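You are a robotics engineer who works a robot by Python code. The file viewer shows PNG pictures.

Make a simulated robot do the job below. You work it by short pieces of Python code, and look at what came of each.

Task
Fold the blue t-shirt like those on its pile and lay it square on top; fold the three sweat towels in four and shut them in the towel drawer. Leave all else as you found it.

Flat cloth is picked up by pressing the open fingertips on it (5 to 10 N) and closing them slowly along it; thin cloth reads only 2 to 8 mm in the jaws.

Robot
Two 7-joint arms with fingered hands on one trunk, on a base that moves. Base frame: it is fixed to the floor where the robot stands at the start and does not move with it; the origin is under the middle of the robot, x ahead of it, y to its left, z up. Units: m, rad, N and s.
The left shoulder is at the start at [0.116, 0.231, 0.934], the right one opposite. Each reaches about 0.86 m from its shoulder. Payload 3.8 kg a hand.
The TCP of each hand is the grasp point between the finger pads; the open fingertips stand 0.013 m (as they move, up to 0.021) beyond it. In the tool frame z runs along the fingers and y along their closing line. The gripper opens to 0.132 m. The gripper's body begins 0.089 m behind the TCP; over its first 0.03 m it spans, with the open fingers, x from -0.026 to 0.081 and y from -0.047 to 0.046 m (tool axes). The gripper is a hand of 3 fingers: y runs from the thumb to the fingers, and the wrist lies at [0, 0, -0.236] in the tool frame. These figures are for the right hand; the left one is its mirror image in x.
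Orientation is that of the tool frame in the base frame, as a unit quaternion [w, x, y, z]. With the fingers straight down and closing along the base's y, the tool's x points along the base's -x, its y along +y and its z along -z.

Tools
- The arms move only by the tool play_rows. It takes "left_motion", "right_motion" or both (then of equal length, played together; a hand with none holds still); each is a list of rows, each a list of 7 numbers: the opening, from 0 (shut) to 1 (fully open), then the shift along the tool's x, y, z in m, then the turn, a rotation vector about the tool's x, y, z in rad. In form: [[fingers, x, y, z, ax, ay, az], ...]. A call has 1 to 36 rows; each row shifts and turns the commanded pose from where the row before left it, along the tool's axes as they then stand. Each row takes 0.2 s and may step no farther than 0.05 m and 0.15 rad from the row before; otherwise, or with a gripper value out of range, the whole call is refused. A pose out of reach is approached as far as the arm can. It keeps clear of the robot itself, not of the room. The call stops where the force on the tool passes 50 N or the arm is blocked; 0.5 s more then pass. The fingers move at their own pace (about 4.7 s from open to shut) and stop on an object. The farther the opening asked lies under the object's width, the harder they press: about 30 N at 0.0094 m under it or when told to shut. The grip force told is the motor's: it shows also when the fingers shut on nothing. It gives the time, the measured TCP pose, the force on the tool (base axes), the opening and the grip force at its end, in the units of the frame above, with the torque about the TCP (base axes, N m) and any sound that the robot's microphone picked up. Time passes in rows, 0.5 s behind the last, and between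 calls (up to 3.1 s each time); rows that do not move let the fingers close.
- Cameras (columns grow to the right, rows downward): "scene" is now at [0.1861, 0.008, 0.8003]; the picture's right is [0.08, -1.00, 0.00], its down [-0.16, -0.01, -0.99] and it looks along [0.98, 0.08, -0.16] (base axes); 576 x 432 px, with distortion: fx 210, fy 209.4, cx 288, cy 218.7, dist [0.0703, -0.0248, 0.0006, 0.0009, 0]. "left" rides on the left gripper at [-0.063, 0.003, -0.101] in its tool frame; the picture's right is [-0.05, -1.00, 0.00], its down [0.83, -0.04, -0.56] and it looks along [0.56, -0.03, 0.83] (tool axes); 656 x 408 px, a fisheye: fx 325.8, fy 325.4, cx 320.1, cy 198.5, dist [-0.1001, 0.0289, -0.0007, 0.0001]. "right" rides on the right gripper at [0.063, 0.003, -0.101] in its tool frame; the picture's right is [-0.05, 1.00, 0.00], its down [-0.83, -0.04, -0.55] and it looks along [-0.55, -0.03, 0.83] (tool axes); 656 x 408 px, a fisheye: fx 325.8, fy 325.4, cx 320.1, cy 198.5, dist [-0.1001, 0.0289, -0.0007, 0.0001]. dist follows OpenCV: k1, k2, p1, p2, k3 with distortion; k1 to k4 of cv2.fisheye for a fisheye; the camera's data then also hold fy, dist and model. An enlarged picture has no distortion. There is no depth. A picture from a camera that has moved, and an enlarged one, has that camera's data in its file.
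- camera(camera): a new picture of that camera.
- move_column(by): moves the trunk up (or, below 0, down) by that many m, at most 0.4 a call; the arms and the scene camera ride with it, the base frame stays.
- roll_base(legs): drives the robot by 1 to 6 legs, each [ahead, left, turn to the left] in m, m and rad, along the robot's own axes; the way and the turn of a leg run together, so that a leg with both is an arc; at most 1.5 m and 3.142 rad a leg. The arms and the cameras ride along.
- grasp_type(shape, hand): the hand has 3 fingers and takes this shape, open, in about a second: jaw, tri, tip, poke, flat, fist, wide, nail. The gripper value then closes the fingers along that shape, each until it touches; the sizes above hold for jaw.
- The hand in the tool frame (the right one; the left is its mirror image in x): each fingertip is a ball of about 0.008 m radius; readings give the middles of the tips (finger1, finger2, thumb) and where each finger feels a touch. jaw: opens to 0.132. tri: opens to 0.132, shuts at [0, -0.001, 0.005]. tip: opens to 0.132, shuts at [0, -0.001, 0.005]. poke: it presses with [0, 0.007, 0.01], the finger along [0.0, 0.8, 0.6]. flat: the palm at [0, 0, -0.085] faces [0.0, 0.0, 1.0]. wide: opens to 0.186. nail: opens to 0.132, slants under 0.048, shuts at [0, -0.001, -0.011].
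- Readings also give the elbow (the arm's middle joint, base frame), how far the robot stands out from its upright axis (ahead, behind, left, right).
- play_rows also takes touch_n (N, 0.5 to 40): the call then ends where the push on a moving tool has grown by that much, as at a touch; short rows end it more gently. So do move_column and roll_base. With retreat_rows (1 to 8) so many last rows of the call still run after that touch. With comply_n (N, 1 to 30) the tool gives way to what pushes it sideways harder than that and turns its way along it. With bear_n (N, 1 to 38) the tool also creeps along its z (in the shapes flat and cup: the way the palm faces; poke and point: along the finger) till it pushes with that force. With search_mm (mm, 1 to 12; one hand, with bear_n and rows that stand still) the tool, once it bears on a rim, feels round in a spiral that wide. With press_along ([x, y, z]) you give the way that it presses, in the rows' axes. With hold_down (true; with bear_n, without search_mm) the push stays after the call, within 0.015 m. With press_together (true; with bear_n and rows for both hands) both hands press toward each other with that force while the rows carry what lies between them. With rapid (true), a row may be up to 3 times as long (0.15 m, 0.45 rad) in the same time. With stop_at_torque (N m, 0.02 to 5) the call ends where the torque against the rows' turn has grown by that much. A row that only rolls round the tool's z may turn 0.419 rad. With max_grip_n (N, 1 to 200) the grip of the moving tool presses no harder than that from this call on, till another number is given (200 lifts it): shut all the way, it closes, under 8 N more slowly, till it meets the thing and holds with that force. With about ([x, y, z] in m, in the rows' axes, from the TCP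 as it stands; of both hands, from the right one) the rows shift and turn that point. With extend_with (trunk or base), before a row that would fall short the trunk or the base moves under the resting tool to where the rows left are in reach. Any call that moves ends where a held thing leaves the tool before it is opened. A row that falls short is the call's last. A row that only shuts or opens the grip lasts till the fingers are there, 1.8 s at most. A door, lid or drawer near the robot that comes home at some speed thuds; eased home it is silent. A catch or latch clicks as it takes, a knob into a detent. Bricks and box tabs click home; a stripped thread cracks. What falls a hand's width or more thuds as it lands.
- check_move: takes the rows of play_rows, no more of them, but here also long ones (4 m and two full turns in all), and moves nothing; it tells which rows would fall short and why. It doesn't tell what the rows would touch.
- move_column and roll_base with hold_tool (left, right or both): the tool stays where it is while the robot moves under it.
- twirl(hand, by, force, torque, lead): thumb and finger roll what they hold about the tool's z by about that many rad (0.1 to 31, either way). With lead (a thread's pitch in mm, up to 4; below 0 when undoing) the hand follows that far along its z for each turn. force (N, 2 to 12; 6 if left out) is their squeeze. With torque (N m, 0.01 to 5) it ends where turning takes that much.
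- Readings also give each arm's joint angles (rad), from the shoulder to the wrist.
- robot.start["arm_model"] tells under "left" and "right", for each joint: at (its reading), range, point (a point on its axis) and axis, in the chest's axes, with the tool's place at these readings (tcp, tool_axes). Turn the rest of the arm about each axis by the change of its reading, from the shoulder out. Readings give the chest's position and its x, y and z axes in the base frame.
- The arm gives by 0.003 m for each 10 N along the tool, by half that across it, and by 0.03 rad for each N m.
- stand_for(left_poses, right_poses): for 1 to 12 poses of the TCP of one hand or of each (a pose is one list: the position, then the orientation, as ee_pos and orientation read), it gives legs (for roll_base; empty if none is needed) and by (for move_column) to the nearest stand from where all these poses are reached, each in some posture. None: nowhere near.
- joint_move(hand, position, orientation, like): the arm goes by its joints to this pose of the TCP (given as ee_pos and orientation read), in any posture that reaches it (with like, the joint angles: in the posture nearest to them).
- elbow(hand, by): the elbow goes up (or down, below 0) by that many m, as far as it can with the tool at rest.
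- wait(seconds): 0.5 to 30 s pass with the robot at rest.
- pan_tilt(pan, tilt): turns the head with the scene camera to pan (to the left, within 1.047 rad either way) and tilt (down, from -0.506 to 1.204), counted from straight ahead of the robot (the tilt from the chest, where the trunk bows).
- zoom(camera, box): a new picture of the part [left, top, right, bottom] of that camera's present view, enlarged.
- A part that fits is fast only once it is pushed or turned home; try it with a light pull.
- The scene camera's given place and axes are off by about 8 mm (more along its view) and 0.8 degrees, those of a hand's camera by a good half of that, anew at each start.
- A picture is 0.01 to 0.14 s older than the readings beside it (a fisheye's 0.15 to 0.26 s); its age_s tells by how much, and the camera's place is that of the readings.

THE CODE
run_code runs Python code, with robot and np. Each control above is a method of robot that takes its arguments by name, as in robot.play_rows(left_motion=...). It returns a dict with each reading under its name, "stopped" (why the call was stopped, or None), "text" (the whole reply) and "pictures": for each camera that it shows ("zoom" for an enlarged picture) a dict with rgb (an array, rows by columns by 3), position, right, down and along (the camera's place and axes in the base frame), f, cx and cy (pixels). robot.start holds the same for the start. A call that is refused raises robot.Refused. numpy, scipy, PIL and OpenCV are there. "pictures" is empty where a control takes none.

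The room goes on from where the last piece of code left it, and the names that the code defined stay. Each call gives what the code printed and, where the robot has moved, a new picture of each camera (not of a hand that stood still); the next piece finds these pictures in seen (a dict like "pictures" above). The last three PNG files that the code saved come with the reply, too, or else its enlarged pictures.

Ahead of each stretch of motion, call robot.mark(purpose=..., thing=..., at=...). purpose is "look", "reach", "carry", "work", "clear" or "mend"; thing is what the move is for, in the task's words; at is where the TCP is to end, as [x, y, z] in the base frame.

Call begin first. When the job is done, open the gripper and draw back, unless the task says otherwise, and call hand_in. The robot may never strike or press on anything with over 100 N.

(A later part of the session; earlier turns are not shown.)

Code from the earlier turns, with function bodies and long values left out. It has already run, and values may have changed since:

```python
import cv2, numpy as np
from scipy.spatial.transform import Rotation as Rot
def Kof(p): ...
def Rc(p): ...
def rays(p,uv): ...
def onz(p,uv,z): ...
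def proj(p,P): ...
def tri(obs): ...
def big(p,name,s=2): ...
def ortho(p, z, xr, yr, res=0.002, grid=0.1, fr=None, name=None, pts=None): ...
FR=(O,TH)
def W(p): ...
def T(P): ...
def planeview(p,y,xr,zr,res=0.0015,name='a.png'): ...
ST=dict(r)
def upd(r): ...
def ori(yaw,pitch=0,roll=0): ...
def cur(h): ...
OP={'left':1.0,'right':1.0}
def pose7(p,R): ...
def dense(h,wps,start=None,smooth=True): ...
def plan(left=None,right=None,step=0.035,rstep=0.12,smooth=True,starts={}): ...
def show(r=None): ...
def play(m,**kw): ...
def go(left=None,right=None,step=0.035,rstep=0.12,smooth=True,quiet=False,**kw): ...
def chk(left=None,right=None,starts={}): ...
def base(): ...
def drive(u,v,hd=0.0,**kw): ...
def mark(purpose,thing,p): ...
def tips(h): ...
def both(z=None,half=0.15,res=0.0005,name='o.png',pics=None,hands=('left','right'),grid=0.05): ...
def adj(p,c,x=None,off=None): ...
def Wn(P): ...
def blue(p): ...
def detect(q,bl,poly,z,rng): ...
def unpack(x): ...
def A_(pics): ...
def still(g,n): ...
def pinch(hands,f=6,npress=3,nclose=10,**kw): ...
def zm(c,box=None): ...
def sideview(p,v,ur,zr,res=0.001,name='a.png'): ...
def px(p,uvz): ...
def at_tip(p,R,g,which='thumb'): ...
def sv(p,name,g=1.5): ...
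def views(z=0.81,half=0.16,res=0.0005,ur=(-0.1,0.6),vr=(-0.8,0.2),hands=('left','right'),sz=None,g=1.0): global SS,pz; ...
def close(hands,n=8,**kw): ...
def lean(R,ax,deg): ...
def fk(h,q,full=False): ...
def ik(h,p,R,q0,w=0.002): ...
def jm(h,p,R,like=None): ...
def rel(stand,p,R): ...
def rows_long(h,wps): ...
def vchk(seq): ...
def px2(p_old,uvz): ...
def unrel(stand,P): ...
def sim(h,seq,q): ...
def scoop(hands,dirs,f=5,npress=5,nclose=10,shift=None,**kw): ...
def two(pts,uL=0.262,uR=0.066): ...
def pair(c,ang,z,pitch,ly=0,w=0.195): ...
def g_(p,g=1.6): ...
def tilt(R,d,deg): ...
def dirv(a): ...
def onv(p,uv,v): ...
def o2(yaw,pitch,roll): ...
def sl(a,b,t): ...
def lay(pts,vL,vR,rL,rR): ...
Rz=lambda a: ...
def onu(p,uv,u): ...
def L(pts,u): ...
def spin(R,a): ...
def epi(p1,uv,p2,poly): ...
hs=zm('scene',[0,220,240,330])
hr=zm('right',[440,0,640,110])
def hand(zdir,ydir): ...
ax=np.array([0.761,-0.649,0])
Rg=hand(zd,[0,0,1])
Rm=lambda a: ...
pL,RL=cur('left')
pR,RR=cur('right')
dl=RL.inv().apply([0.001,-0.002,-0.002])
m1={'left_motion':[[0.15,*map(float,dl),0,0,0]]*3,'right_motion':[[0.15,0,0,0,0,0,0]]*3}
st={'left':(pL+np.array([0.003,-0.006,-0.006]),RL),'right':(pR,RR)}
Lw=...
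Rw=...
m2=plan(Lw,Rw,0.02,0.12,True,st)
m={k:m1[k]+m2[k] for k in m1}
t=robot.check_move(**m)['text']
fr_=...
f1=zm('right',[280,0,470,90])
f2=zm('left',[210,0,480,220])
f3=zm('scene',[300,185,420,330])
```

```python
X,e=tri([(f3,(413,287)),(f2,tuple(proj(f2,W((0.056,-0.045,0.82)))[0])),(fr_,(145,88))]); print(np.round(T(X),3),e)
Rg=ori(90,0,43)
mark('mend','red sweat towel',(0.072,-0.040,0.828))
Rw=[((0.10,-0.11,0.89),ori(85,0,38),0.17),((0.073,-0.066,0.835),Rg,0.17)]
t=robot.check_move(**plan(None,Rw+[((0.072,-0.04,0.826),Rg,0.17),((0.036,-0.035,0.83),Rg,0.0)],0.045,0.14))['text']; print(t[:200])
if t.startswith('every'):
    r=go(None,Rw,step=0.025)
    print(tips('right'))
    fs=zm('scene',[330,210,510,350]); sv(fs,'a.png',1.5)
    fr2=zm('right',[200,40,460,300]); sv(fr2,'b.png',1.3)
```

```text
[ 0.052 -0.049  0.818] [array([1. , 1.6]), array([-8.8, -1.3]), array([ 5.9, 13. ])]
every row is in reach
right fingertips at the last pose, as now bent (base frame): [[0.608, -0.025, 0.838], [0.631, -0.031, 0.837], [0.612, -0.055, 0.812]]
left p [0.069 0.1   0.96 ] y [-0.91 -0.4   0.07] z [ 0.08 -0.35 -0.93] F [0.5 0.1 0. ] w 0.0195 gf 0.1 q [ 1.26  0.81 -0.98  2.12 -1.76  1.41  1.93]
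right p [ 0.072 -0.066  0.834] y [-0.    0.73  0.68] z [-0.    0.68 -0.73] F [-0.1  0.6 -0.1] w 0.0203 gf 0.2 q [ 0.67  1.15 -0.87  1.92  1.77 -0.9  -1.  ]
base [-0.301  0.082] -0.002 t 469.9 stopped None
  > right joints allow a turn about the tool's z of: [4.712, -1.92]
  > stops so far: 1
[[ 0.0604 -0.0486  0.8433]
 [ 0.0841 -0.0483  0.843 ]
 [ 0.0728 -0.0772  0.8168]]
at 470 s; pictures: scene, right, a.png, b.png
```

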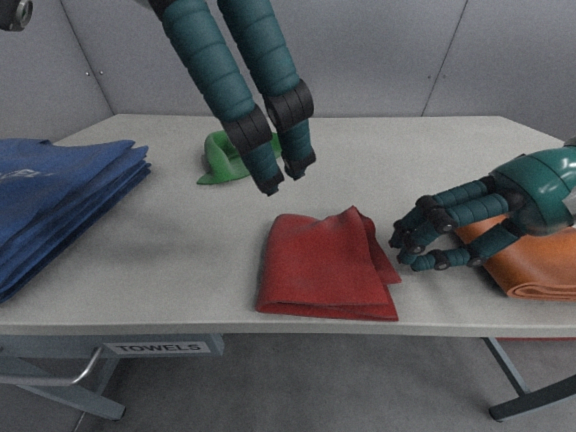

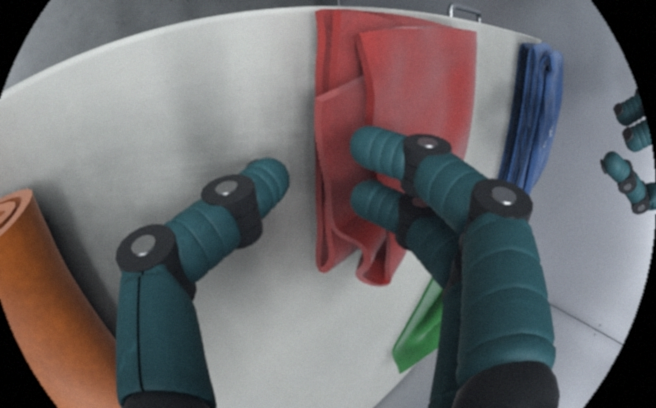

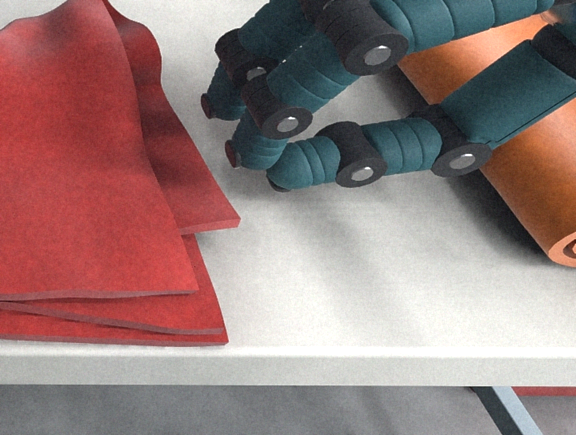

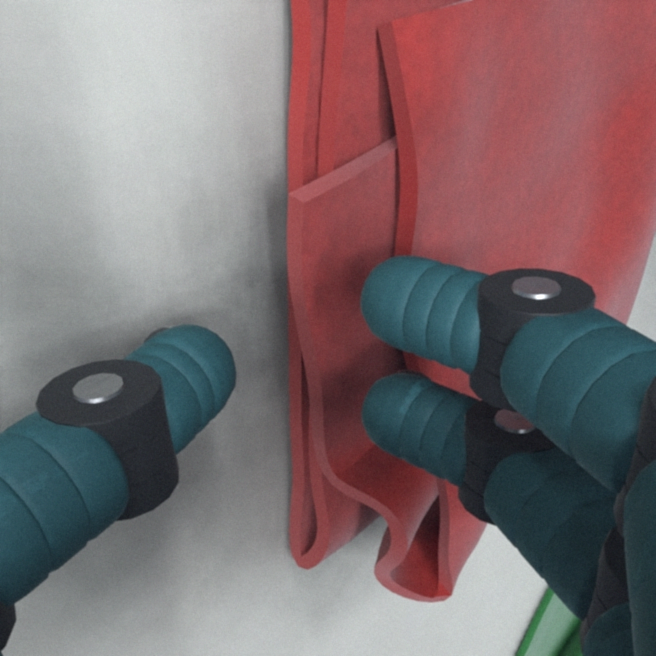

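```python
X,e=tri([(fs,(240,222)),(fr2,(294,195))]); print('3rd',np.round(T(X),3),e)
X,e=tri([(fs,(197,293)),(fr2,(386,25))]); print('top',np.round(T(X),3),e)
print('3rd edge',[np.round(T(onz(fr2,uv,0.817))[0],3) for uv in [(294,195),(296,280),(308,360)]])
print('bottom edge',[np.round(T(onz(fr2,uv,0.804))[0],3) for uv in [(292,10),(290,150),(294,400),(295,550)]])
print('top edge',[np.round(T(onz(fr2,uv,0.824))[0],3) for uv in [(386,25),(405,150),(403,250)]])
```

```text
3rd [ 0.049 -0.048  0.818] [array([2.8, 8.2]), array([ 7.3, 14.4])]
top [ 0.023 -0.023  0.817] [array([3. , 6.9]), array([ 4.7, 12.4])]
3rd edge [array([ 0.047, -0.049,  0.817]), array([ 0.063, -0.05 ,  0.817]), array([ 0.082, -0.048,  0.817])]
bottom edge [array([ 0.018, -0.036,  0.804]), array([ 0.043, -0.038,  0.804]), array([ 0.101, -0.041,  0.804]), array([ 0.151, -0.044,  0.804])]
top edge [array([ 0.021, -0.033,  0.824]), array([ 0.042, -0.026,  0.824]), array([ 0.062, -0.026,  0.824])]
at 470 s; pictures: none, as the robot has not moved
```

```python
r=go(None,[((0.066,-0.056,0.8285),Rg,0.17),((0.066,-0.042,0.8275),Rg,0.17)],step=0.008,quiet=True)
print(ST['right_wrist_force'],tips('right'))
d=Rg.inv().apply(np.array([0,0.001,0.004])/6)
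r=play({'right_motion':[[float(a),*map(float,d),0,0,0] for a in np.linspace(0.17,0,7)[1:]]+still(0,2)},max_grip_n=12); show(r)
fs=zm('scene',[300,200,480,340]); sv(fs,'a.png',1.5)
fr2=zm('right',[200,40,460,300]); sv(fr2,'b.png',1.3)
```

```text
[-0.2, -0.2, 0.1] [[ 0.0543 -0.0252  0.8362]
 [ 0.078  -0.0249  0.8359]
 [ 0.0667 -0.0538  0.8097]]
left p [0.069 0.1   0.96 ] y [-0.91 -0.4   0.07] z [ 0.08 -0.35 -0.93] F [0.6 0.2 0.1] w 0.0195 gf 0.1 q [ 1.26  0.81 -0.98  2.12 -1.76  1.41  1.93]
right p [ 0.066 -0.041  0.831] y [-0.    0.73  0.68] z [-0.    0.68 -0.73] F [ 0.   0.6 -0.2] w 0.0023 gf 12.2 q [ 0.7   1.12 -0.92  1.96  1.7  -0.86 -0.91]
base [-0.301  0.082] -0.002 t 474.3 stopped None
  > left_mean force: [0.58, 0.0, 0.07]
  > right_mean force: [0.05, 0.56, -0.23]
  > right joints allow a turn about the tool's z of: [4.014, -2.094]
  > stops so far: 1
at 474 s; pictures: scene, right, a.png, b.png
```

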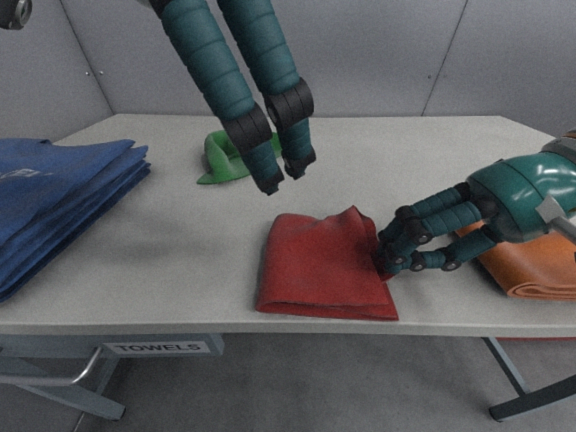

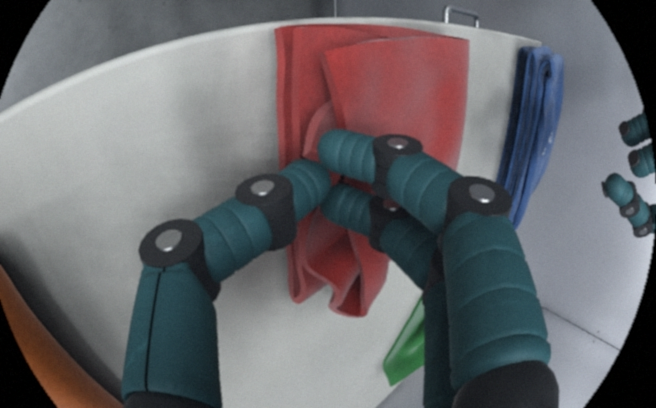

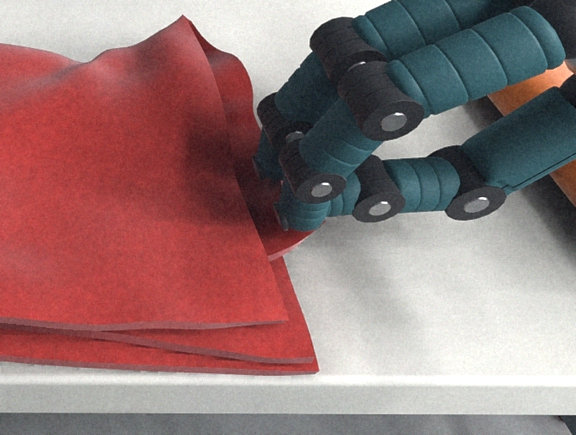

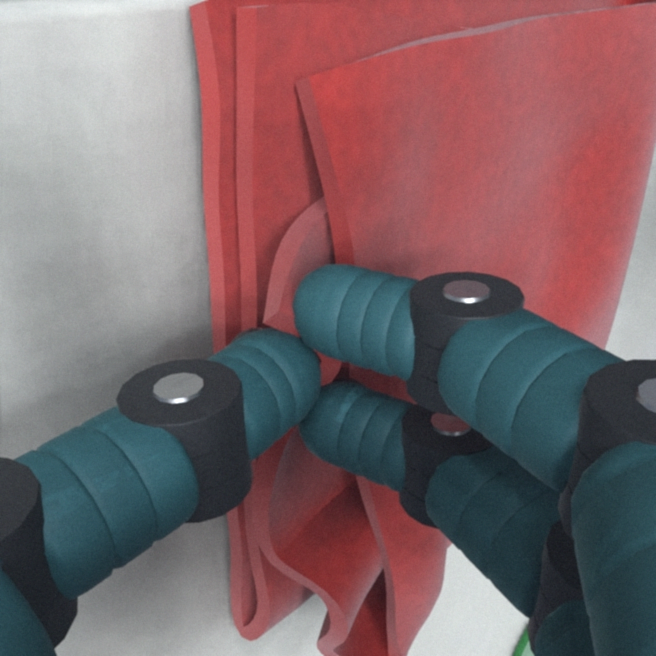

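```python
r=go(None,[((0.066,-0.062,0.832),Rg,0.17)],step=0.006)
fs=zm('scene',[300,200,480,340]); sv(fs,'a.png',1.5)
fr2=zm('right',[200,40,460,300]); sv(fr2,'b.png',1.3)
```

```text
left p [0.069 0.1   0.96 ] y [-0.91 -0.4   0.07] z [ 0.08 -0.35 -0.93] F [0.6 0.2 0.1] w 0.0195 gf 0.0 q [ 1.26  0.81 -0.98  2.12 -1.76  1.41  1.93]
right p [ 0.066 -0.062  0.832] y [0.   0.73 0.69] z [ 0.    0.69 -0.73] F [-0.2  0.9 -0.3] w 0.0218 gf 0.0 q [ 0.66  1.16 -0.89  1.95  1.76 -0.86 -0.98]
base [-0.301  0.082] -0.002 t 475.5 stopped None
  > right joints allow a turn about the tool's z of: [4.712, -1.92]
  > stops so far: 1
at 475 s; pictures: scene, right, a.png, b.png
```

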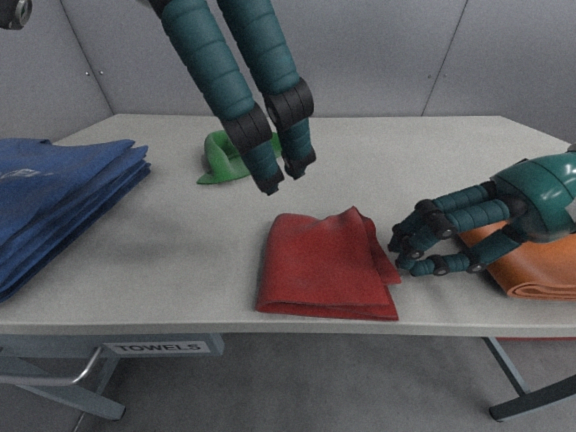

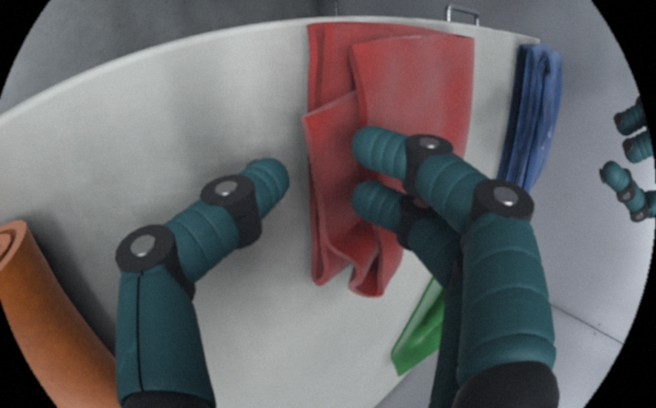

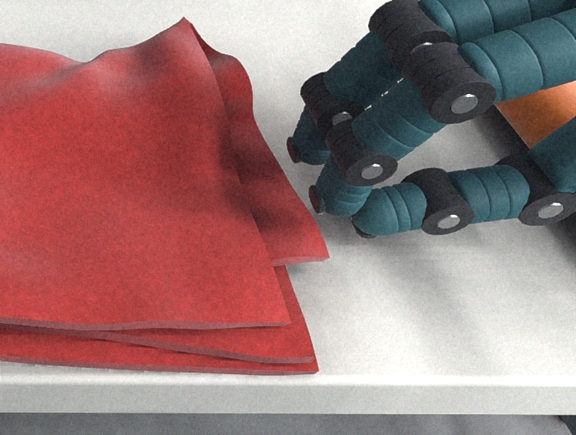

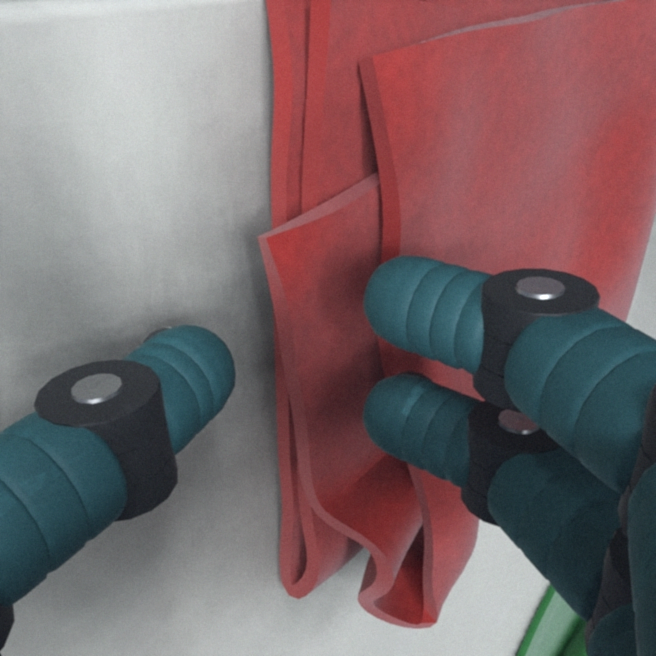

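```python
q=ST['left_joint angles']
for st in [(-0.36,-0.10,0),(-0.42,-0.10,0)]:
  for pit,ro in [(48,0),(48,15),(60,0)]:
    R=o2(180,pit,ro)
    seq=[(st,(-0.03,0.15,0.93),o2(190,20,-10)),(st,(-0.09,0.36,0.80),o2(180,40,ro)),(st,(-0.02,0.388,0.722),R),(st,(-0.15,0.388,0.722),R),(st,(-0.27,0.388,0.722),R),(st,(-0.38,0.388,0.722),R)]
    print(st,pit,ro,vchk([(s,(p,R_),None) for s,p,R_ in seq])[:260])
    if ro==0 and pit==48: sim('left',seq,q)
```

```text
(-0.36, -0.1, 0) 48 0 left hand would fall short: row 1, 2 (row 1: joint 4, 6 at its end (1 is at the shoulder); short by 0.012 m and 0.017 rad; another posture of the arm reaches the last pose; with extend_with the robot looks for a place from which the rows are in reach)
left [ 0.32  1.04 -0.12  2.51 -2.03  1.7   1.14] err 0.002 0.01 elbow [-0.26  0.41  1.02]
left [-0.72  0.97  0.24  2.24 -2.45  0.66  0.35] err 0.000 0.00 elbow [-0.53  0.4   1.07]
left [-0.42  0.88  0.01  1.84 -2.47  0.39  0.21] err 0.000 0.00 elbow [-0.47  0.39  1.  ]
left [-0.81  0.88  0.06  1.95 -2.48  0.13  0.18] err 0.000 0.00 elbow [-0.56  0.37  1.07]
left [-0.95  0.3   0.46  1.93 -1.44  0.6  -1.28] err 0.000 0.00 elbow [-0.64  0.22  1.03]
left [-1.05  0.13  0.61  1.77 -1.19  0.86 -1.68] err 0.000 0.00 elbow [-0.66  0.16  1.04]
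(-0.36, -0.1, 0) 48 15 left hand would fall short: row 1, 2, 3, 6 (row 1: joint 4, 6 at its end (1 is at the shoulder); short by 0.012 m and 0.017 rad; another posture of the arm reaches the last pose; with extend_with the robot looks for a place from which the rows are in reach)
(-0.36, -0.1, 0) 60 0 left hand would fall short: row 1, 2 (row 1: joint 4, 6 at its end (1 is at the shoulder); short by 0.012 m and 0.017 rad; another posture of the arm reaches the last pose; with extend_with the robot looks for a place from which the rows are in reach)
(-0.42, -0.1, 0) 48 0 every row is in reach
left [ 1.01  1.51 -1.01  2.35 -1.91  1.09  1.32] err 0.000 0.00 elbow [-0.27  0.44  1.2 ]
left [-0.48  1.5  -0.17  2.15 -2.86  0.49  1.2 ] err 0.000 0.00 elbow [-0.46  0.46  1.16]
left [-0.16  1.15 -0.34  1.73 -2.86  0.32  0.89] err 0.000 0.00 elbow [-0.44  0.43  1.04]
left [-0.64  0.99 -0.04  1.92 -2.86  0.21  0.67] err 0.000 0.00 elbow [-0.57  0.4   1.05]
left [-0.96  0.88  0.05  1.95 -2.86 -0.03  0.52] err 0.000 0.00 elbow [-0.65  0.36  1.1 ]
left [-1.15  1.05 -0.17  1.86 -2.18 -0.48 -0.12] err 0.000 0.00 elbow [-0.64  0.38  1.17]
(-0.42, -0.1, 0) 48 15 left hand would fall short: row 2, 3 (row 2: joint 5 at its end (1 is at the shoulder); short by 0.006 m and 0.017 rad; another posture of the arm reaches the last pose; with extend_with the robot looks for a place from which the rows are in reach)
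(-0.42, -0.1, 0) 60 0 every row is in reach
at 475 s; pictures: scene
```

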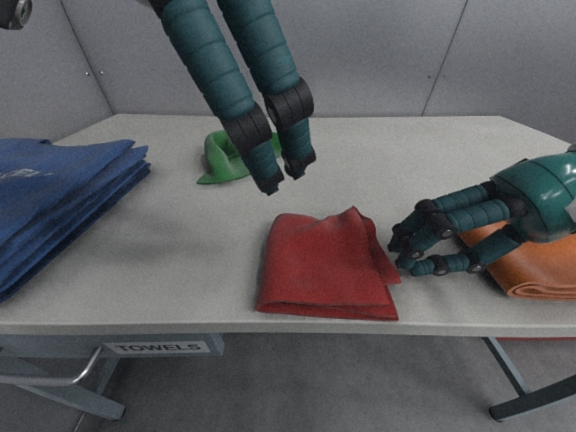

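```python
st=(-0.42,-0.10,0)
for pit,ro in [(42,0),(45,-12),(50,-20)]:
    R=o2(180,pit,ro)
    seq=[(st,(-0.05,0.10,0.95),o2(195,10,-20)),(st,(-0.09,0.34,0.82),o2(180,35,ro)),(st,(-0.02,0.388,0.722),R),(st,(-0.15,0.388,0.722),R),(st,(-0.27,0.388,0.722),R),(st,(-0.38,0.388,0.722),R)]
    print(st,pit,ro,vchk([(s,(p,R_),None) for s,p,R_ in seq])[:260])
    sim('left',seq,q)
print([j['range'] for j in robot.start['arm_model']['left']['joints']] if 'joints' in robot.start['arm_model']['left'] else robot.start['arm_model']['left'].keys())
```

```text
(-0.42, -0.1, 0) 42 0 left hand would fall short: row 6 (row 6: joint 1 at its end (1 is at the shoulder); short by 0.025 m and 0.0 rad; another posture of the arm reaches the last pose; with extend_with the robot looks for a place from which the rows are in reach)
left [ 0.97  1.42 -0.85  2.29 -1.6   1.15  1.32] err 0.000 0.00 elbow [-0.25  0.43  1.18]
left [-0.22  1.77 -0.47  2.24 -2.86  0.53  1.47] err 0.000 0.00 elbow [-0.4   0.46  1.22]
left [-0.    1.33 -0.6   1.75 -2.86  0.35  1.11] err 0.000 0.00 elbow [-0.4   0.45  1.08]
left [-0.61  1.14 -0.11  1.96 -2.86  0.31  0.81] err 0.000 0.00 elbow [-0.54  0.43  1.08]
left [-0.97  0.97  0.05  2.01 -2.86  0.1   0.61] err 0.000 0.00 elbow [-0.63  0.38  1.12]
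left [-1.15  1.23 -0.26  1.94 -1.81 -0.48 -0.37] err 0.000 0.00 elbow [-0.6   0.41  1.19]
(-0.42, -0.1, 0) 45 -12 every row is in reach
left [ 0.97  1.42 -0.85  2.29 -1.6   1.15  1.32] err 0.000 0.00 elbow [-0.25  0.43  1.18]
left [-0.49  1.75 -0.2   2.09 -2.41  0.17  0.99] err 0.000 0.00 elbow [-0.41  0.46  1.23]
left [ 0.1   1.41 -0.79  1.6  -2.59 -0.05  0.92] err 0.000 0.00 elbow [-0.39  0.46  1.11]
left [-0.55  1.33 -0.28  1.79 -2.65 -0.1   0.74] err 0.000 0.00 elbow [-0.5   0.45  1.12]
left [-0.93  1.21 -0.12  1.83 -2.7  -0.28  0.61] err 0.000 0.00 elbow [-0.58  0.43  1.15]
left [-1.13  1.11 -0.12  1.76 -2.76 -0.51  0.52] err 0.000 0.00 elbow [-0.63  0.4   1.17]
(-0.42, -0.1, 0) 50 -20 every row is in reach
left [ 0.97  1.42 -0.85  2.29 -1.6   1.15  1.32] err 0.000 0.00 elbow [-0.25  0.43  1.18]
left [ 0.53  1.87 -1.37  2.02 -2.46 -0.15  1.07] err 0.000 0.00 elbow [-0.38  0.46  1.25]
left [ 0.33  1.44 -1.19  1.45 -2.34 -0.42  0.75] err 0.000 0.00 elbow [-0.35  0.46  1.12]
left [-0.01  1.57 -1.14  1.66 -2.06 -0.62  0.36] err 0.000 0.00 elbow [-0.41  0.47  1.15]
left [-0.25  1.59 -1.21  1.7  -2.01 -0.88  0.18] err 0.000 0.00 elbow [-0.44  0.47  1.16]
left [-0.43  1.52 -1.28  1.61 -2.06 -1.11  0.09] err 0.000 0.00 elbow [-0.48  0.46  1.15]
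dict_keys(['at', 'range', 'point', 'axis', 'slides', 'tcp', 'tool_axes'])
at 475 s; pictures: scene
```

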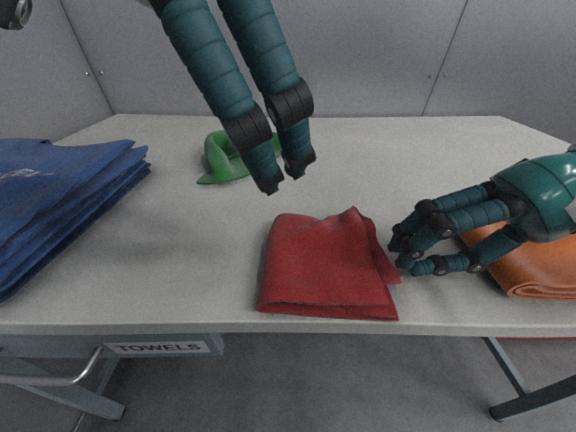

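```python
mark('reach','towel drawer',(-0.05,0.388,0.745))
Lw=[((0.075,0.17,0.96),o2(195,8,-20),0.3),((0.08,0.25,0.96),o2(188,12,-20),0.3)]
Rw=[((0.08,-0.09,0.875),ori(85,0,38),0.17),((0.16,-0.13,0.96),ori(55,10,22),0.17)]
t=robot.check_move(**plan(Lw,Rw,0.045,0.14))['text']; print(t[:200])
if t.startswith('every'):
    r=go(Lw,Rw,step=0.03,quiet=True); print(T(ST['left_elbow']))
    r=drive(-0.42,-0.10,0.0)
    Rh=o2(180,54,-6)
    zh=Rh.as_matrix()[:,2]; H=np.array([-0.022,0.388,0.724])
    Lw=[((-0.075,0.27,0.89),o2(182,32,-14),0.3),(H-zh*0.05,Rh,0.3)]
    print(robot.check_move(**plan(Lw+[(H+zh*0.005,Rh,0.3),((-0.15,0.388,0.722),Rh,0.3),((-0.27,0.388,0.722),Rh,0.3),((-0.38,0.388,0.722),Rh,0.3)],None,0.045,0.14))['text'][:300])
```

```text
every row is in reach
left fingertips at the last pose, as now bent (base frame): [[0.721, 0.23, 0.948], [0.717, 0.208, 0.957], [0.755, 0.214, 0.959]]
right fingertips at the last pose, as now bent (b
[-0.1053  0.596   1.1669]
left p [-0.038  0.073  0.96 ] y [-0.98 -0.14 -0.16] z [ 0.2  -0.34 -0.92] F [0.6 0.3 0.1] w 0.039 gf 0.1 q [ 1.03  1.32 -0.86  2.29 -1.68  1.21  1.31]
right p [ 0.044 -0.308  0.96 ] y [0.56 0.73 0.4 ] z [ 0.17  0.37 -0.91] F [-0.2  0.7 -0.2] w 0.0218 gf 0.0 q [ 1.08  1.27 -0.87  1.92  1.63 -1.21 -0.09]
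base [-0.418 -0.098] -0.003 t 479.9 stopped None
  > stops so far: 1
every row is in reach
left fingertips at the last pose, as now bent (base frame): [[0.324, 0.491, 0.696], [0.316, 0.469, 0.697], [0.351, 0.471, 0.743]]
at 480 s; pictures: scene, right, left
```

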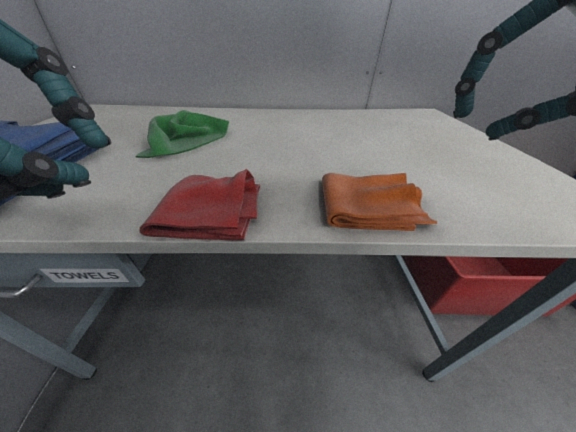

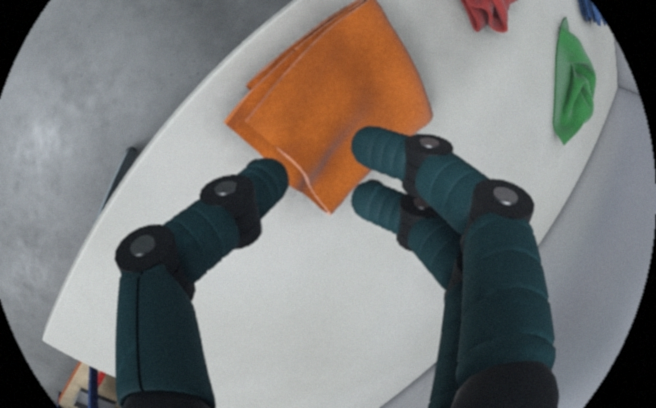

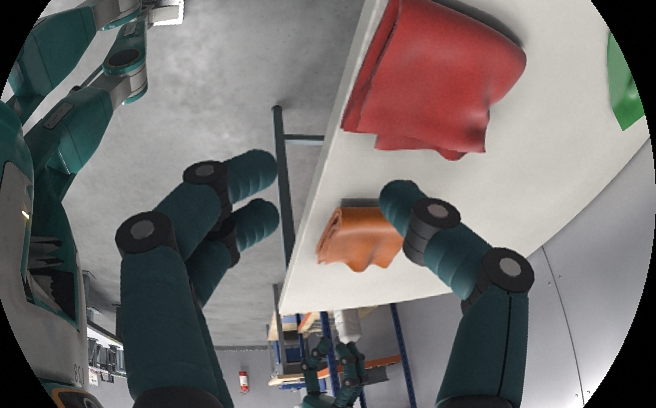

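```python
r=go(Lw,None,step=0.035)
r=upd(robot.pan_tilt(pan=0.7,tilt=0.75))
print(tips('left'))
hl=zm('left',[140,20,520,340]); sv(hl,'a.png',1.4)
```

```text
left p [-0.062  0.392  0.753] y [-0.59 -0.   -0.81] z [ 0.8  -0.11 -0.58] F [0.7 0.  0.3] w 0.039 gf 0.0 q [-0.43  1.   -0.    1.8  -1.98  0.21 -0.18]
right p [ 0.043 -0.309  0.96 ] y [0.56 0.73 0.4 ] z [ 0.17  0.37 -0.91] F [ 0.2  0.5 -0.3] w 0.0218 gf 0.1 q [ 1.08  1.28 -0.87  1.93  1.63 -1.21 -0.08]
base [-0.418 -0.098] -0.003 t 483.6 stopped None
  > left joints allow a turn about the tool's z of: [3.84, -4.712]
  > stops so far: 1
[[-0.0744  0.4028  0.7268]
 [-0.0757  0.3799  0.7288]
 [-0.0421  0.3911  0.7741]]
at 485 s; pictures: scene, left, a.png
```

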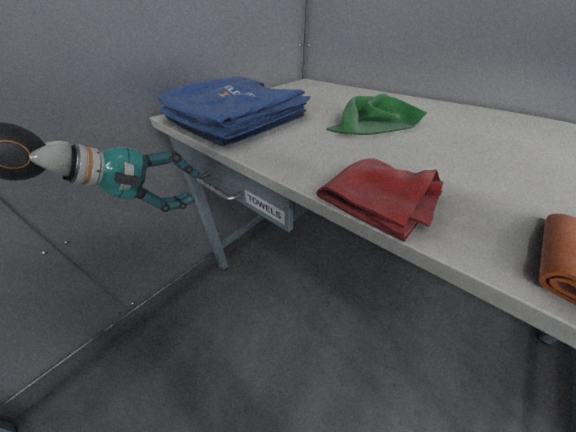

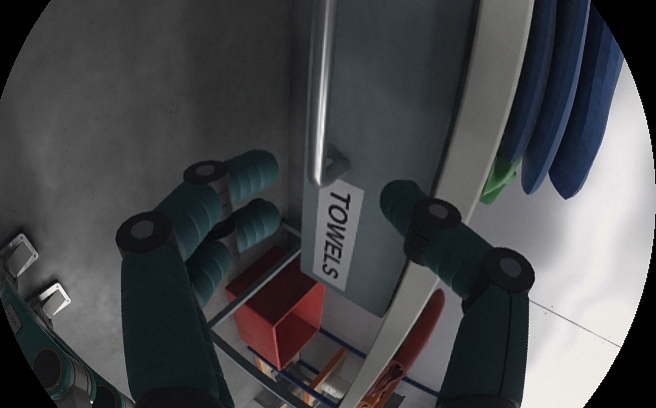

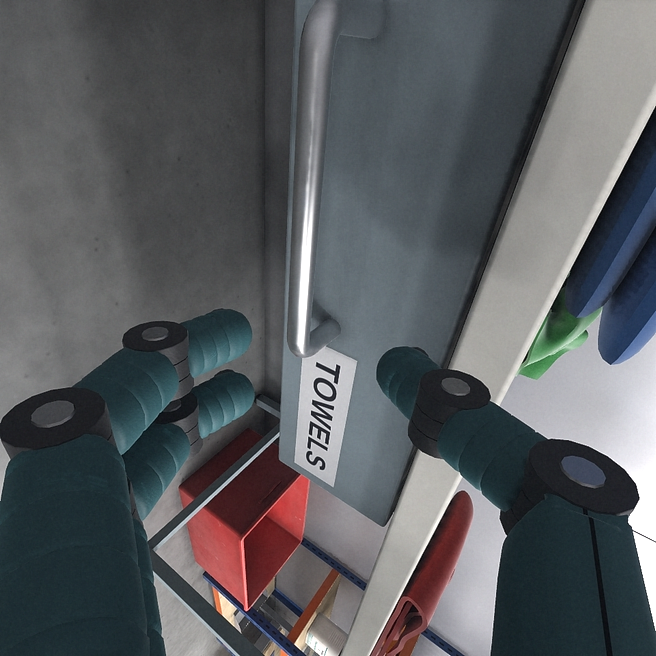

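```python
hs2=zm('scene',[170,140,310,245]); sv(hs2,'b.png',1.6)
for nm,obs in [('left post foot',[(hs,(127,212)),(hr,(338,507)),(hl,(375,15))]),('right post foot',[(hs,(316,212)),(hr,(130,584)),(hl,(333,327))]),('left bend',[(hs,(90,250)),(hr,(351,449)),(hl,(320,20))]),('right bend',[(hs,(285,251)),(hr,(139,531)),(hl,(300,347))])]:
    X,e=tri(obs); print(nm,np.round(T(X),3),e)
print(proj(hl,W((-0.022,0.388,0.724))))
```

```text
left post foot [0.026 0.475 0.705] [array([-6. ,  0.5]), array([7.4, 5.7]), array([-18.7,  15.4])]
right post foot [0.029 0.338 0.701] [array([-1.2, -0.2]), array([5.8, 5.6]), array([-9.9,  5.7])]
left bend [-0.007  0.472  0.705] [array([-5.2,  3.5]), array([8.9, 7.5]), array([-16.8,  16.5])]
right bend [-0.006  0.342  0.701] [array([-3.3,  1.8]), array([5.1, 9.5]), array([-11.2,   7.5])]
[[309.6608 304.9035]]
at 485 s; pictures: b.png
```

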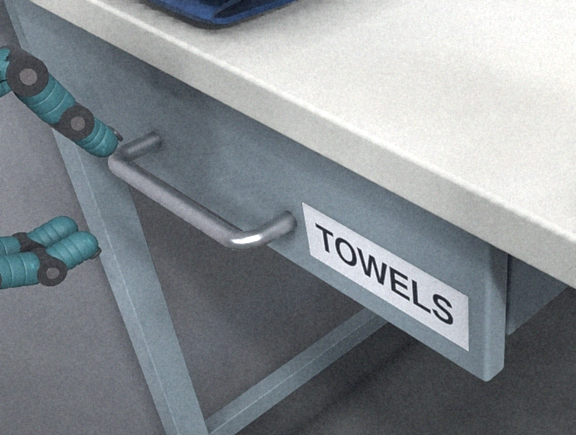

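```python
for nm,obs in [('left post foot',[(hs2,(153,141)),(hl,(375,15))]),('right post foot',[(hs2,(287,221)),(hl,(333,327))]),('left bend',[(hs2,(119,163)),(hl,(320,20))]),('right bend',[(hs2,(238,238)),(hl,(300,347))]),('label tl',[(hs2,(303,204)),(hl,(358,360))]),('label br',[(hs2,(467,351)),(hl,(293,459))]),('front br',[(hs2,(485,381)),(hl,(279,461))])]:
    X,e=tri(obs); print(nm,np.round(T(X),3),e)
print(proj(hs2,W(tips('left')[2])),proj(hs2,W(tips('left')[0])),proj(hl,W(tips('left')[2])),proj(hl,W(tips('left')[0])))
```

```text
left post foot [0.032 0.478 0.703] [array([-0.1, -6.9]), array([-12.6,   4.6])]
right post foot [0.032 0.34  0.701] [array([ 1.3, -6.3]), array([-6.6,  1.2])]
left bend [0.003 0.475 0.7  ] [array([ 0.5, -5.5]), array([-10.9,   3.3])]
right bend [-0.002  0.345  0.703] [array([ 1.1, -3.9]), array([-4.5,  0.9])]
label tl [0.034 0.323 0.72 ] [array([ 0.9, -6.1]), array([-6.1,  1. ])]
label br [0.033 0.195 0.677] [array([ 1.3, -3.7]), array([-2.5,  0.6])]
front br [0.032 0.181 0.662] [array([ 1.4, -3.5]), array([-2.3,  0.6])]
[[ 99.3985 130.2736]] [[ 61.5133 220.536 ]] [[402.032  373.9021]] [[216.1394 332.388 ]]
at 485 s; pictures: none, as the robot has not moved
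```

```python
off=np.array([-4,-11.])
for nm,obs in [('left post foot',[(hs2,(153,141)),(hl,(375,15))]),('right post foot',[(hs2,(287,221)),(hl,(333,327))]),('left bend',[(hs2,(119,163)),(hl,(320,20))]),('right bend',[(hs2,(238,238)),(hl,(300,347))]),('label tl',[(hs2,(303,204)),(hl,(358,360))]),('front br',[(hs2,(485,381)),(hl,(279,461))])]:
    X,e=tri([(obs[0][0],np.array(obs[0][1])+off),obs[1]]); print(nm,np.round(T(X),3),e)
# bar width gives its distance
print(hl['f'])
```

```text
left post foot [0.031 0.479 0.708] [array([ 0. , -1.5]), array([-3.,  1.])]
right post foot [0.031 0.342 0.704] [array([ 0.3, -1.4]), array([-1.6,  0.3])]
left bend [0.002 0.476 0.705] [array([ 0.1, -0.4]), array([-0.9,  0.2])]
right bend [-0.002  0.348  0.707] [array([-0.2,  0.6]), array([ 0.7, -0.1])]
label tl [0.033 0.326 0.723] [array([ 0.2, -1.1]), array([-1.1,  0.2])]
front br [0.032 0.185 0.666] [array([-0.2,  0.5]), array([ 0.3, -0.1])]
395.1
at 485 s; pictures: none, as the robot has not moved
```

```python
Rh=o2(180,60,-4); zh=Rh.as_matrix()[:,2]; H=np.array([0.0,0.41,0.706])
mark('reach','towel drawer',H)
r=go([(H-zh*0.03,Rh,0.2)],None,step=0.02,quiet=True)
r=go([(H+zh*0.002,Rh,0.2)],None,step=0.008,touch_n=5)
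hl=zm('left',[200,40,460,300]); sv(hl,'a.png',1.4)
hs2=zm('scene',[170,140,310,245]); sv(hs2,'b.png',1.6)
```

```text
left p [0.002 0.41  0.704] y [-0.5   0.   -0.87] z [ 0.86 -0.07 -0.5 ] F [ 0.5 -0.1  0. ] w 0.0265 gf 0.0 q [-0.07  1.1  -0.49  1.46 -1.88 -0.16 -0.13]
right p [ 0.043 -0.309  0.96 ] y [0.56 0.73 0.4 ] z [ 0.17  0.37 -0.91] F [ 0.2  0.6 -0.4] w 0.0218 gf 0.0 q [ 1.08  1.28 -0.87  1.93  1.63 -1.21 -0.08]
base [-0.418 -0.098] -0.003 t 487.9 stopped None
  > left joints allow a turn about the tool's z of: [3.665, -3.142]
  > stops so far: 1
at 488 s; pictures: scene, left, a.png, b.png
```

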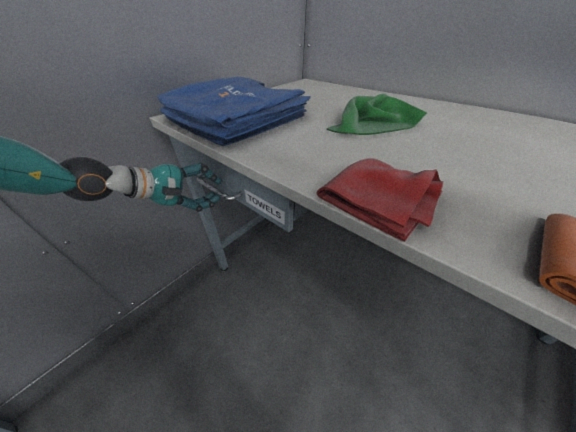

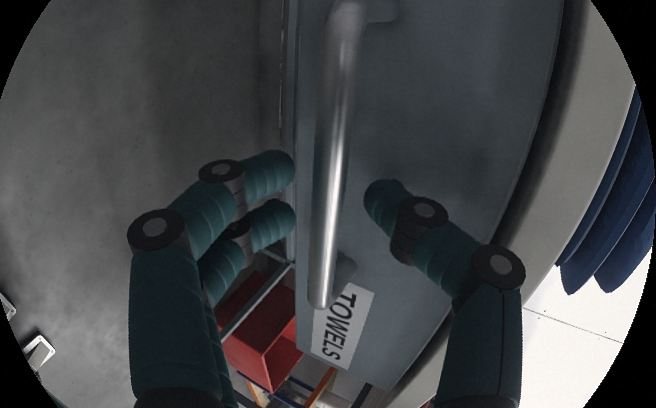

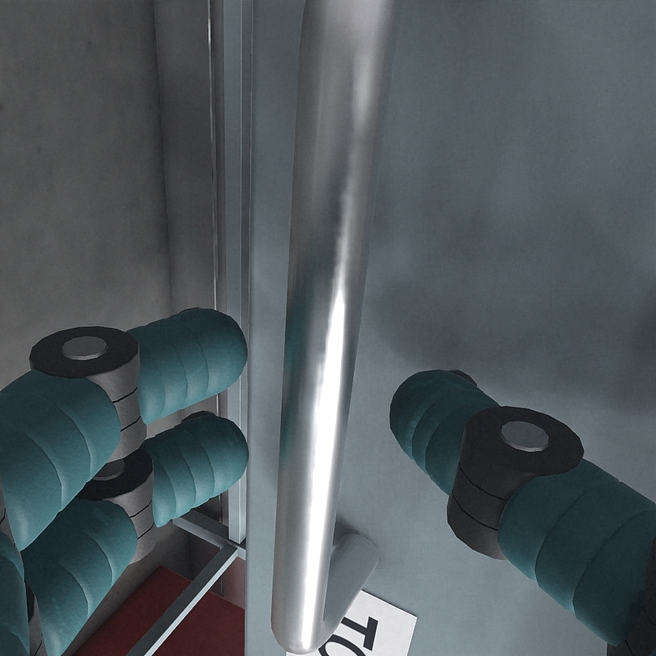

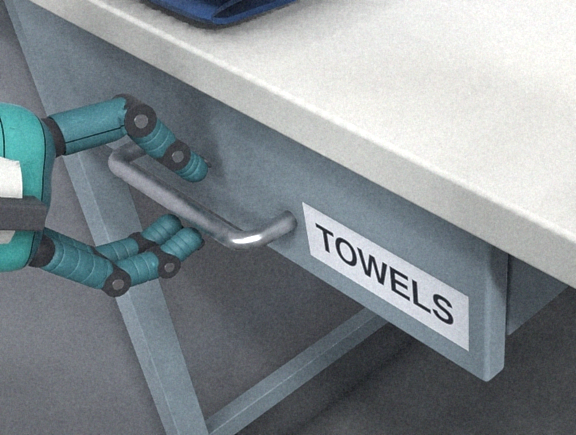

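```python
r=close(['left'],5,max_grip_n=40)
p,R=cur('left')
mark('work','towel drawer',p+np.array([-0.18,0,0]))
steps=[0.004,0.008,0.012]+[0.0156]*10
rows=[[0,*map(float,R.inv().apply([-s,0,0])),0,0,0] for s in steps]
r=play({'left_motion':rows},comply_n=8); show(r)
```

```text
left p [0.01  0.409 0.703] y [-0.49  0.   -0.87] z [ 0.87 -0.07 -0.49] F [15.5  1.  -3. ] w 0.0066 gf 29.9 q [-0.05  1.1  -0.5   1.44 -1.88 -0.17 -0.12]
right p [ 0.045 -0.308  0.96 ] y [0.56 0.72 0.4 ] z [ 0.17  0.37 -0.91] F [ 0.   0.3 -0.2] w 0.0218 gf 0.1 q [ 1.08  1.28 -0.87  1.93  1.63 -1.21 -0.08]
base [-0.418 -0.098] -0.003 t 490.1 stopped None
  > left_mean force: [5.6, -1.22, -0.73]
  > left_touch: [[-0.0113, 0.007, -0.004], [0.0126, 0.0084, -0.0027], [0.0006, -0.0009, -0.005]]
  > right_mean force: [0.24, 0.46, -0.38]
  > left joints allow a turn about the tool's z of: [3.665, -3.142]
  > stops so far: 1
left p [-0.168  0.411  0.703] y [-0.49  0.   -0.87] z [ 0.87 -0.07 -0.49] F [18.2  4.1 -8.1] w 0.0035 gf 29.7 q [-0.52  1.21 -0.47  1.66 -1.93 -0.51 -0.13]
right p [ 0.045 -0.308  0.96 ] y [0.56 0.73 0.4 ] z [ 0.17  0.37 -0.91] F [ 0.   0.2 -0.3] w 0.0218 gf 0.1 q [ 1.08  1.28 -0.87  1.93  1.63 -1.21 -0.08]
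base [-0.418 -0.098] -0.003 t 493.2 stopped None
  > left_touch: [[-0.0116, 0.0075, -0.0046], [0.0122, 0.008, -0.0031], [0.0001, 0.0003, -0.004]]
  > left joints allow a turn about the tool's z of: [3.491, -3.142]
  > stops so far: 1
at 493 s; pictures: scene, left
```

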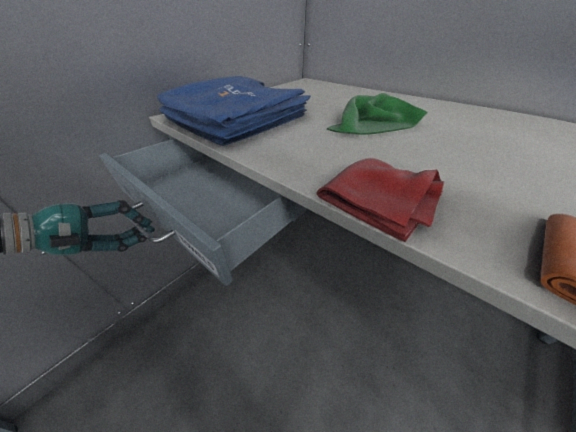

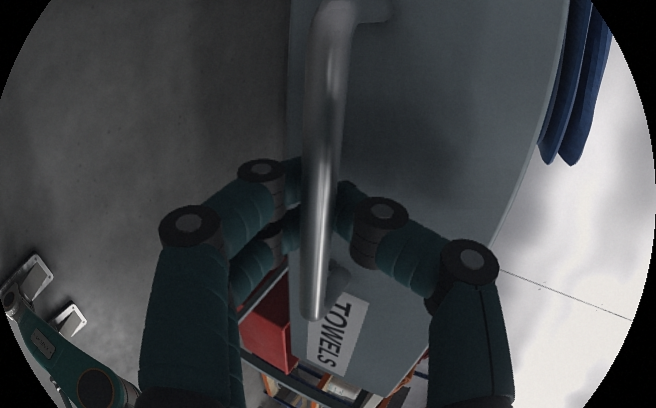

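```python
p,R=cur('left')
mark('work','towel drawer',p+np.array([-0.17,0,0]))
rows=[[0,*map(float,R.inv().apply([-0.01,0,0])),0,0,0]]*17
r=play({'left_motion':rows},comply_n=8,touch_n=13); show(r)
```

```text
left p [-0.295  0.413  0.701] y [-0.46  0.01 -0.89] z [ 0.89 -0.08 -0.46] F [12.2 -0.1 -2.2] w 0.0016 gf 29.8 q [-0.72  1.19 -0.58  1.57 -2.1  -0.86 -0.04]
right p [ 0.044 -0.308  0.96 ] y [0.56 0.73 0.4 ] z [ 0.17  0.37 -0.91] F [-0.2  0.6 -0.5] w 0.0218 gf 0.1 q [ 1.08  1.28 -0.87  1.93  1.63 -1.21 -0.08]
base [-0.416 -0.1  ] -0.002 t 499.6 stopped stopped in row 15 (left hand): the force on the tool changed by as much as was asked; the commanded pose now lies on the row's line, as far along as the tool got
  > left_touch: [-, [0.0102, 0.0072, -0.0047], [-0.0005, 0.0011, -0.0041]]
  > left joints allow a turn about the tool's z of: [3.316, -3.142]
  > stops so far: 1
  > stopped in row 15 (left hand): the force on the tool changed by as much as was asked; the commanded pose now lies on the row's line, as far along as the tool got
at 500 s; pictures: scene, left
```

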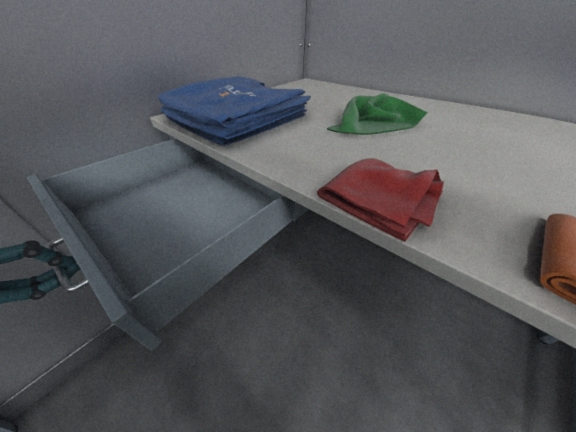

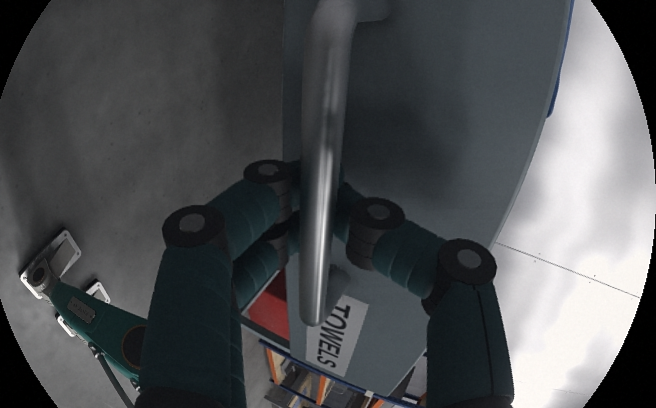

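```python
b0=(*base()[0],0)
p,R=cur('left')
for yaw in (270,90):
    seq=[(p-R.as_matrix()[:,2]*0.045,R),((-0.335,0.41,0.84),o2(180,45,-12)),((-0.17,0.36,0.93),o2((180+yaw)/2,15,-25)),((0.09,0.11,0.90),ori(yaw,0,-12)),((0.09,0.10,0.815),ori(yaw,0,-12)),((0.08,0.11,0.99),ori(yaw,0,-15)),((-0.09,0.24,0.97),ori(yaw,0,-25)),((-0.09,0.26,0.83),ori(yaw,5,-25)),((-0.08,0.36,0.72),ori(yaw,10,-30)),((-0.01,0.39,0.705),ori(yaw,22,-30))]
    print(yaw,vchk([(b0,(p_,R_),None) for p_,R_ in seq])[:300])
    sim('left',[(b0,p_,R_) for p_,R_ in seq],ST['left_joint angles'])
print(robot.start['arm_model']['left']['range'])
```

```text
270 left hand would fall short: row 4, 5, 6, 7, 8, 9, 10 (row 4: joint 2, 7 at its end (1 is at the shoulder); short by 0.265 m and 0.681 rad; another posture of the arm reaches the last pose; with extend_with the robot looks for a place from which the rows are in reach)
left [-0.82  1.23 -0.57  1.59 -2.11 -0.96 -0.03] err 0.000 0.00 elbow [-0.57  0.43  1.13]
left [-0.96  2.02 -0.85  2.05 -1.74 -1.18  0.01] err 0.000 0.00 elbow [-0.38  0.45  1.28]
left [-0.41  2.57 -0.73  2.05 -2.47 -0.75  2.27] err 0.000 0.00 elbow [-0.3   0.35  1.4 ]
left [-1.15  2.57  0.97  1.73 -1.01  0.66  2.15] err 0.051 0.20 elbow [-0.2   0.34  1.31]
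left [-1.15  2.57  0.81  1.84 -1.1   0.41  2.21] err 0.099 0.26 elbow [-0.2   0.34  1.3 ]
left [-1.15  2.57  1.18  1.59 -0.92  0.98  2.12] err 0.020 0.10 elbow [-0.2   0.34  1.31]
left [-1.15  2.    1.04  1.96 -0.9   1.03  1.84] err 0.000 0.00 elbow [-0.35  0.44  1.29]
left [-1.15  2.31  0.46  1.88 -0.4   0.44  1.22] err 0.000 0.00 elbow [-0.27  0.41  1.29]
left [-1.15  2.57  0.02  1.77  0.89  0.43  0.  ] err 0.072 0.20 elbow [-0.21  0.36  1.29]
left [-1.15  2.57  0.05  1.72  1.2   0.4  -0.2 ] err 0.103 0.26 elbow [-0.21  0.36  1.29]
90 left hand would fall short: row 4, 5, 6, 7, 8, 9, 10 (row 4: joint 2, 5 at its end (1 is at the shoulder); short by 0.239 m and 0.524 rad; another posture of the arm reaches the last pose; with extend_with the robot looks for a place from which the rows are in reach)
left [-0.82  1.23 -0.57  1.59 -2.11 -0.96 -0.03] err 0.000 0.00 elbow [-0.57  0.43  1.13]
left [-0.96  2.02 -0.85  2.05 -1.74 -1.18  0.01] err 0.000 0.00 elbow [-0.38  0.45  1.28]
left [-0.41  2.57 -0.73  2.05 -2.47 -0.75  0.7 ] err 0.000 0.00 elbow [-0.3   0.34  1.4 ]
left [-1.08  2.57  0.61  1.83 -2.86 -0.2   0.85] err 0.046 0.51 elbow [-0.21  0.34  1.31]
left [-1.15  2.57  0.63  1.9  -2.86 -0.06  0.79] err 0.090 0.47 elbow [-0.2   0.35  1.3 ]
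left [-0.76  2.57  0.42  1.84 -2.86 -0.44  1.01] err 0.036 0.49 elbow [-0.23  0.33  1.36]
left [-0.4   2.57 -0.24  2.03 -2.86 -0.71  0.76] err 0.008 0.14 elbow [-0.29  0.34  1.41]
left [-1.    2.54  0.13  1.89 -2.79 -0.43  0.58] err 0.000 0.00 elbow [-0.22  0.36  1.32]
left [-1.15  2.57  0.02  1.77 -2.25 -0.43  0.  ] err 0.072 0.20 elbow [-0.21  0.36  1.29]
left [-1.15  2.57  0.05  1.72 -1.94 -0.4  -0.2 ] err 0.103 0.26 elbow [-0.21  0.36  1.29]
[[-1.15192, 2.96706], [-0.40143, 2.56563], [-2.56563, 2.56563], [0.03491, 2.51327], [-2.86234, 2.86234], [-2.00713, 2.00713], [-3.00197, 3.00197]]
at 500 s; pictures: scene
```

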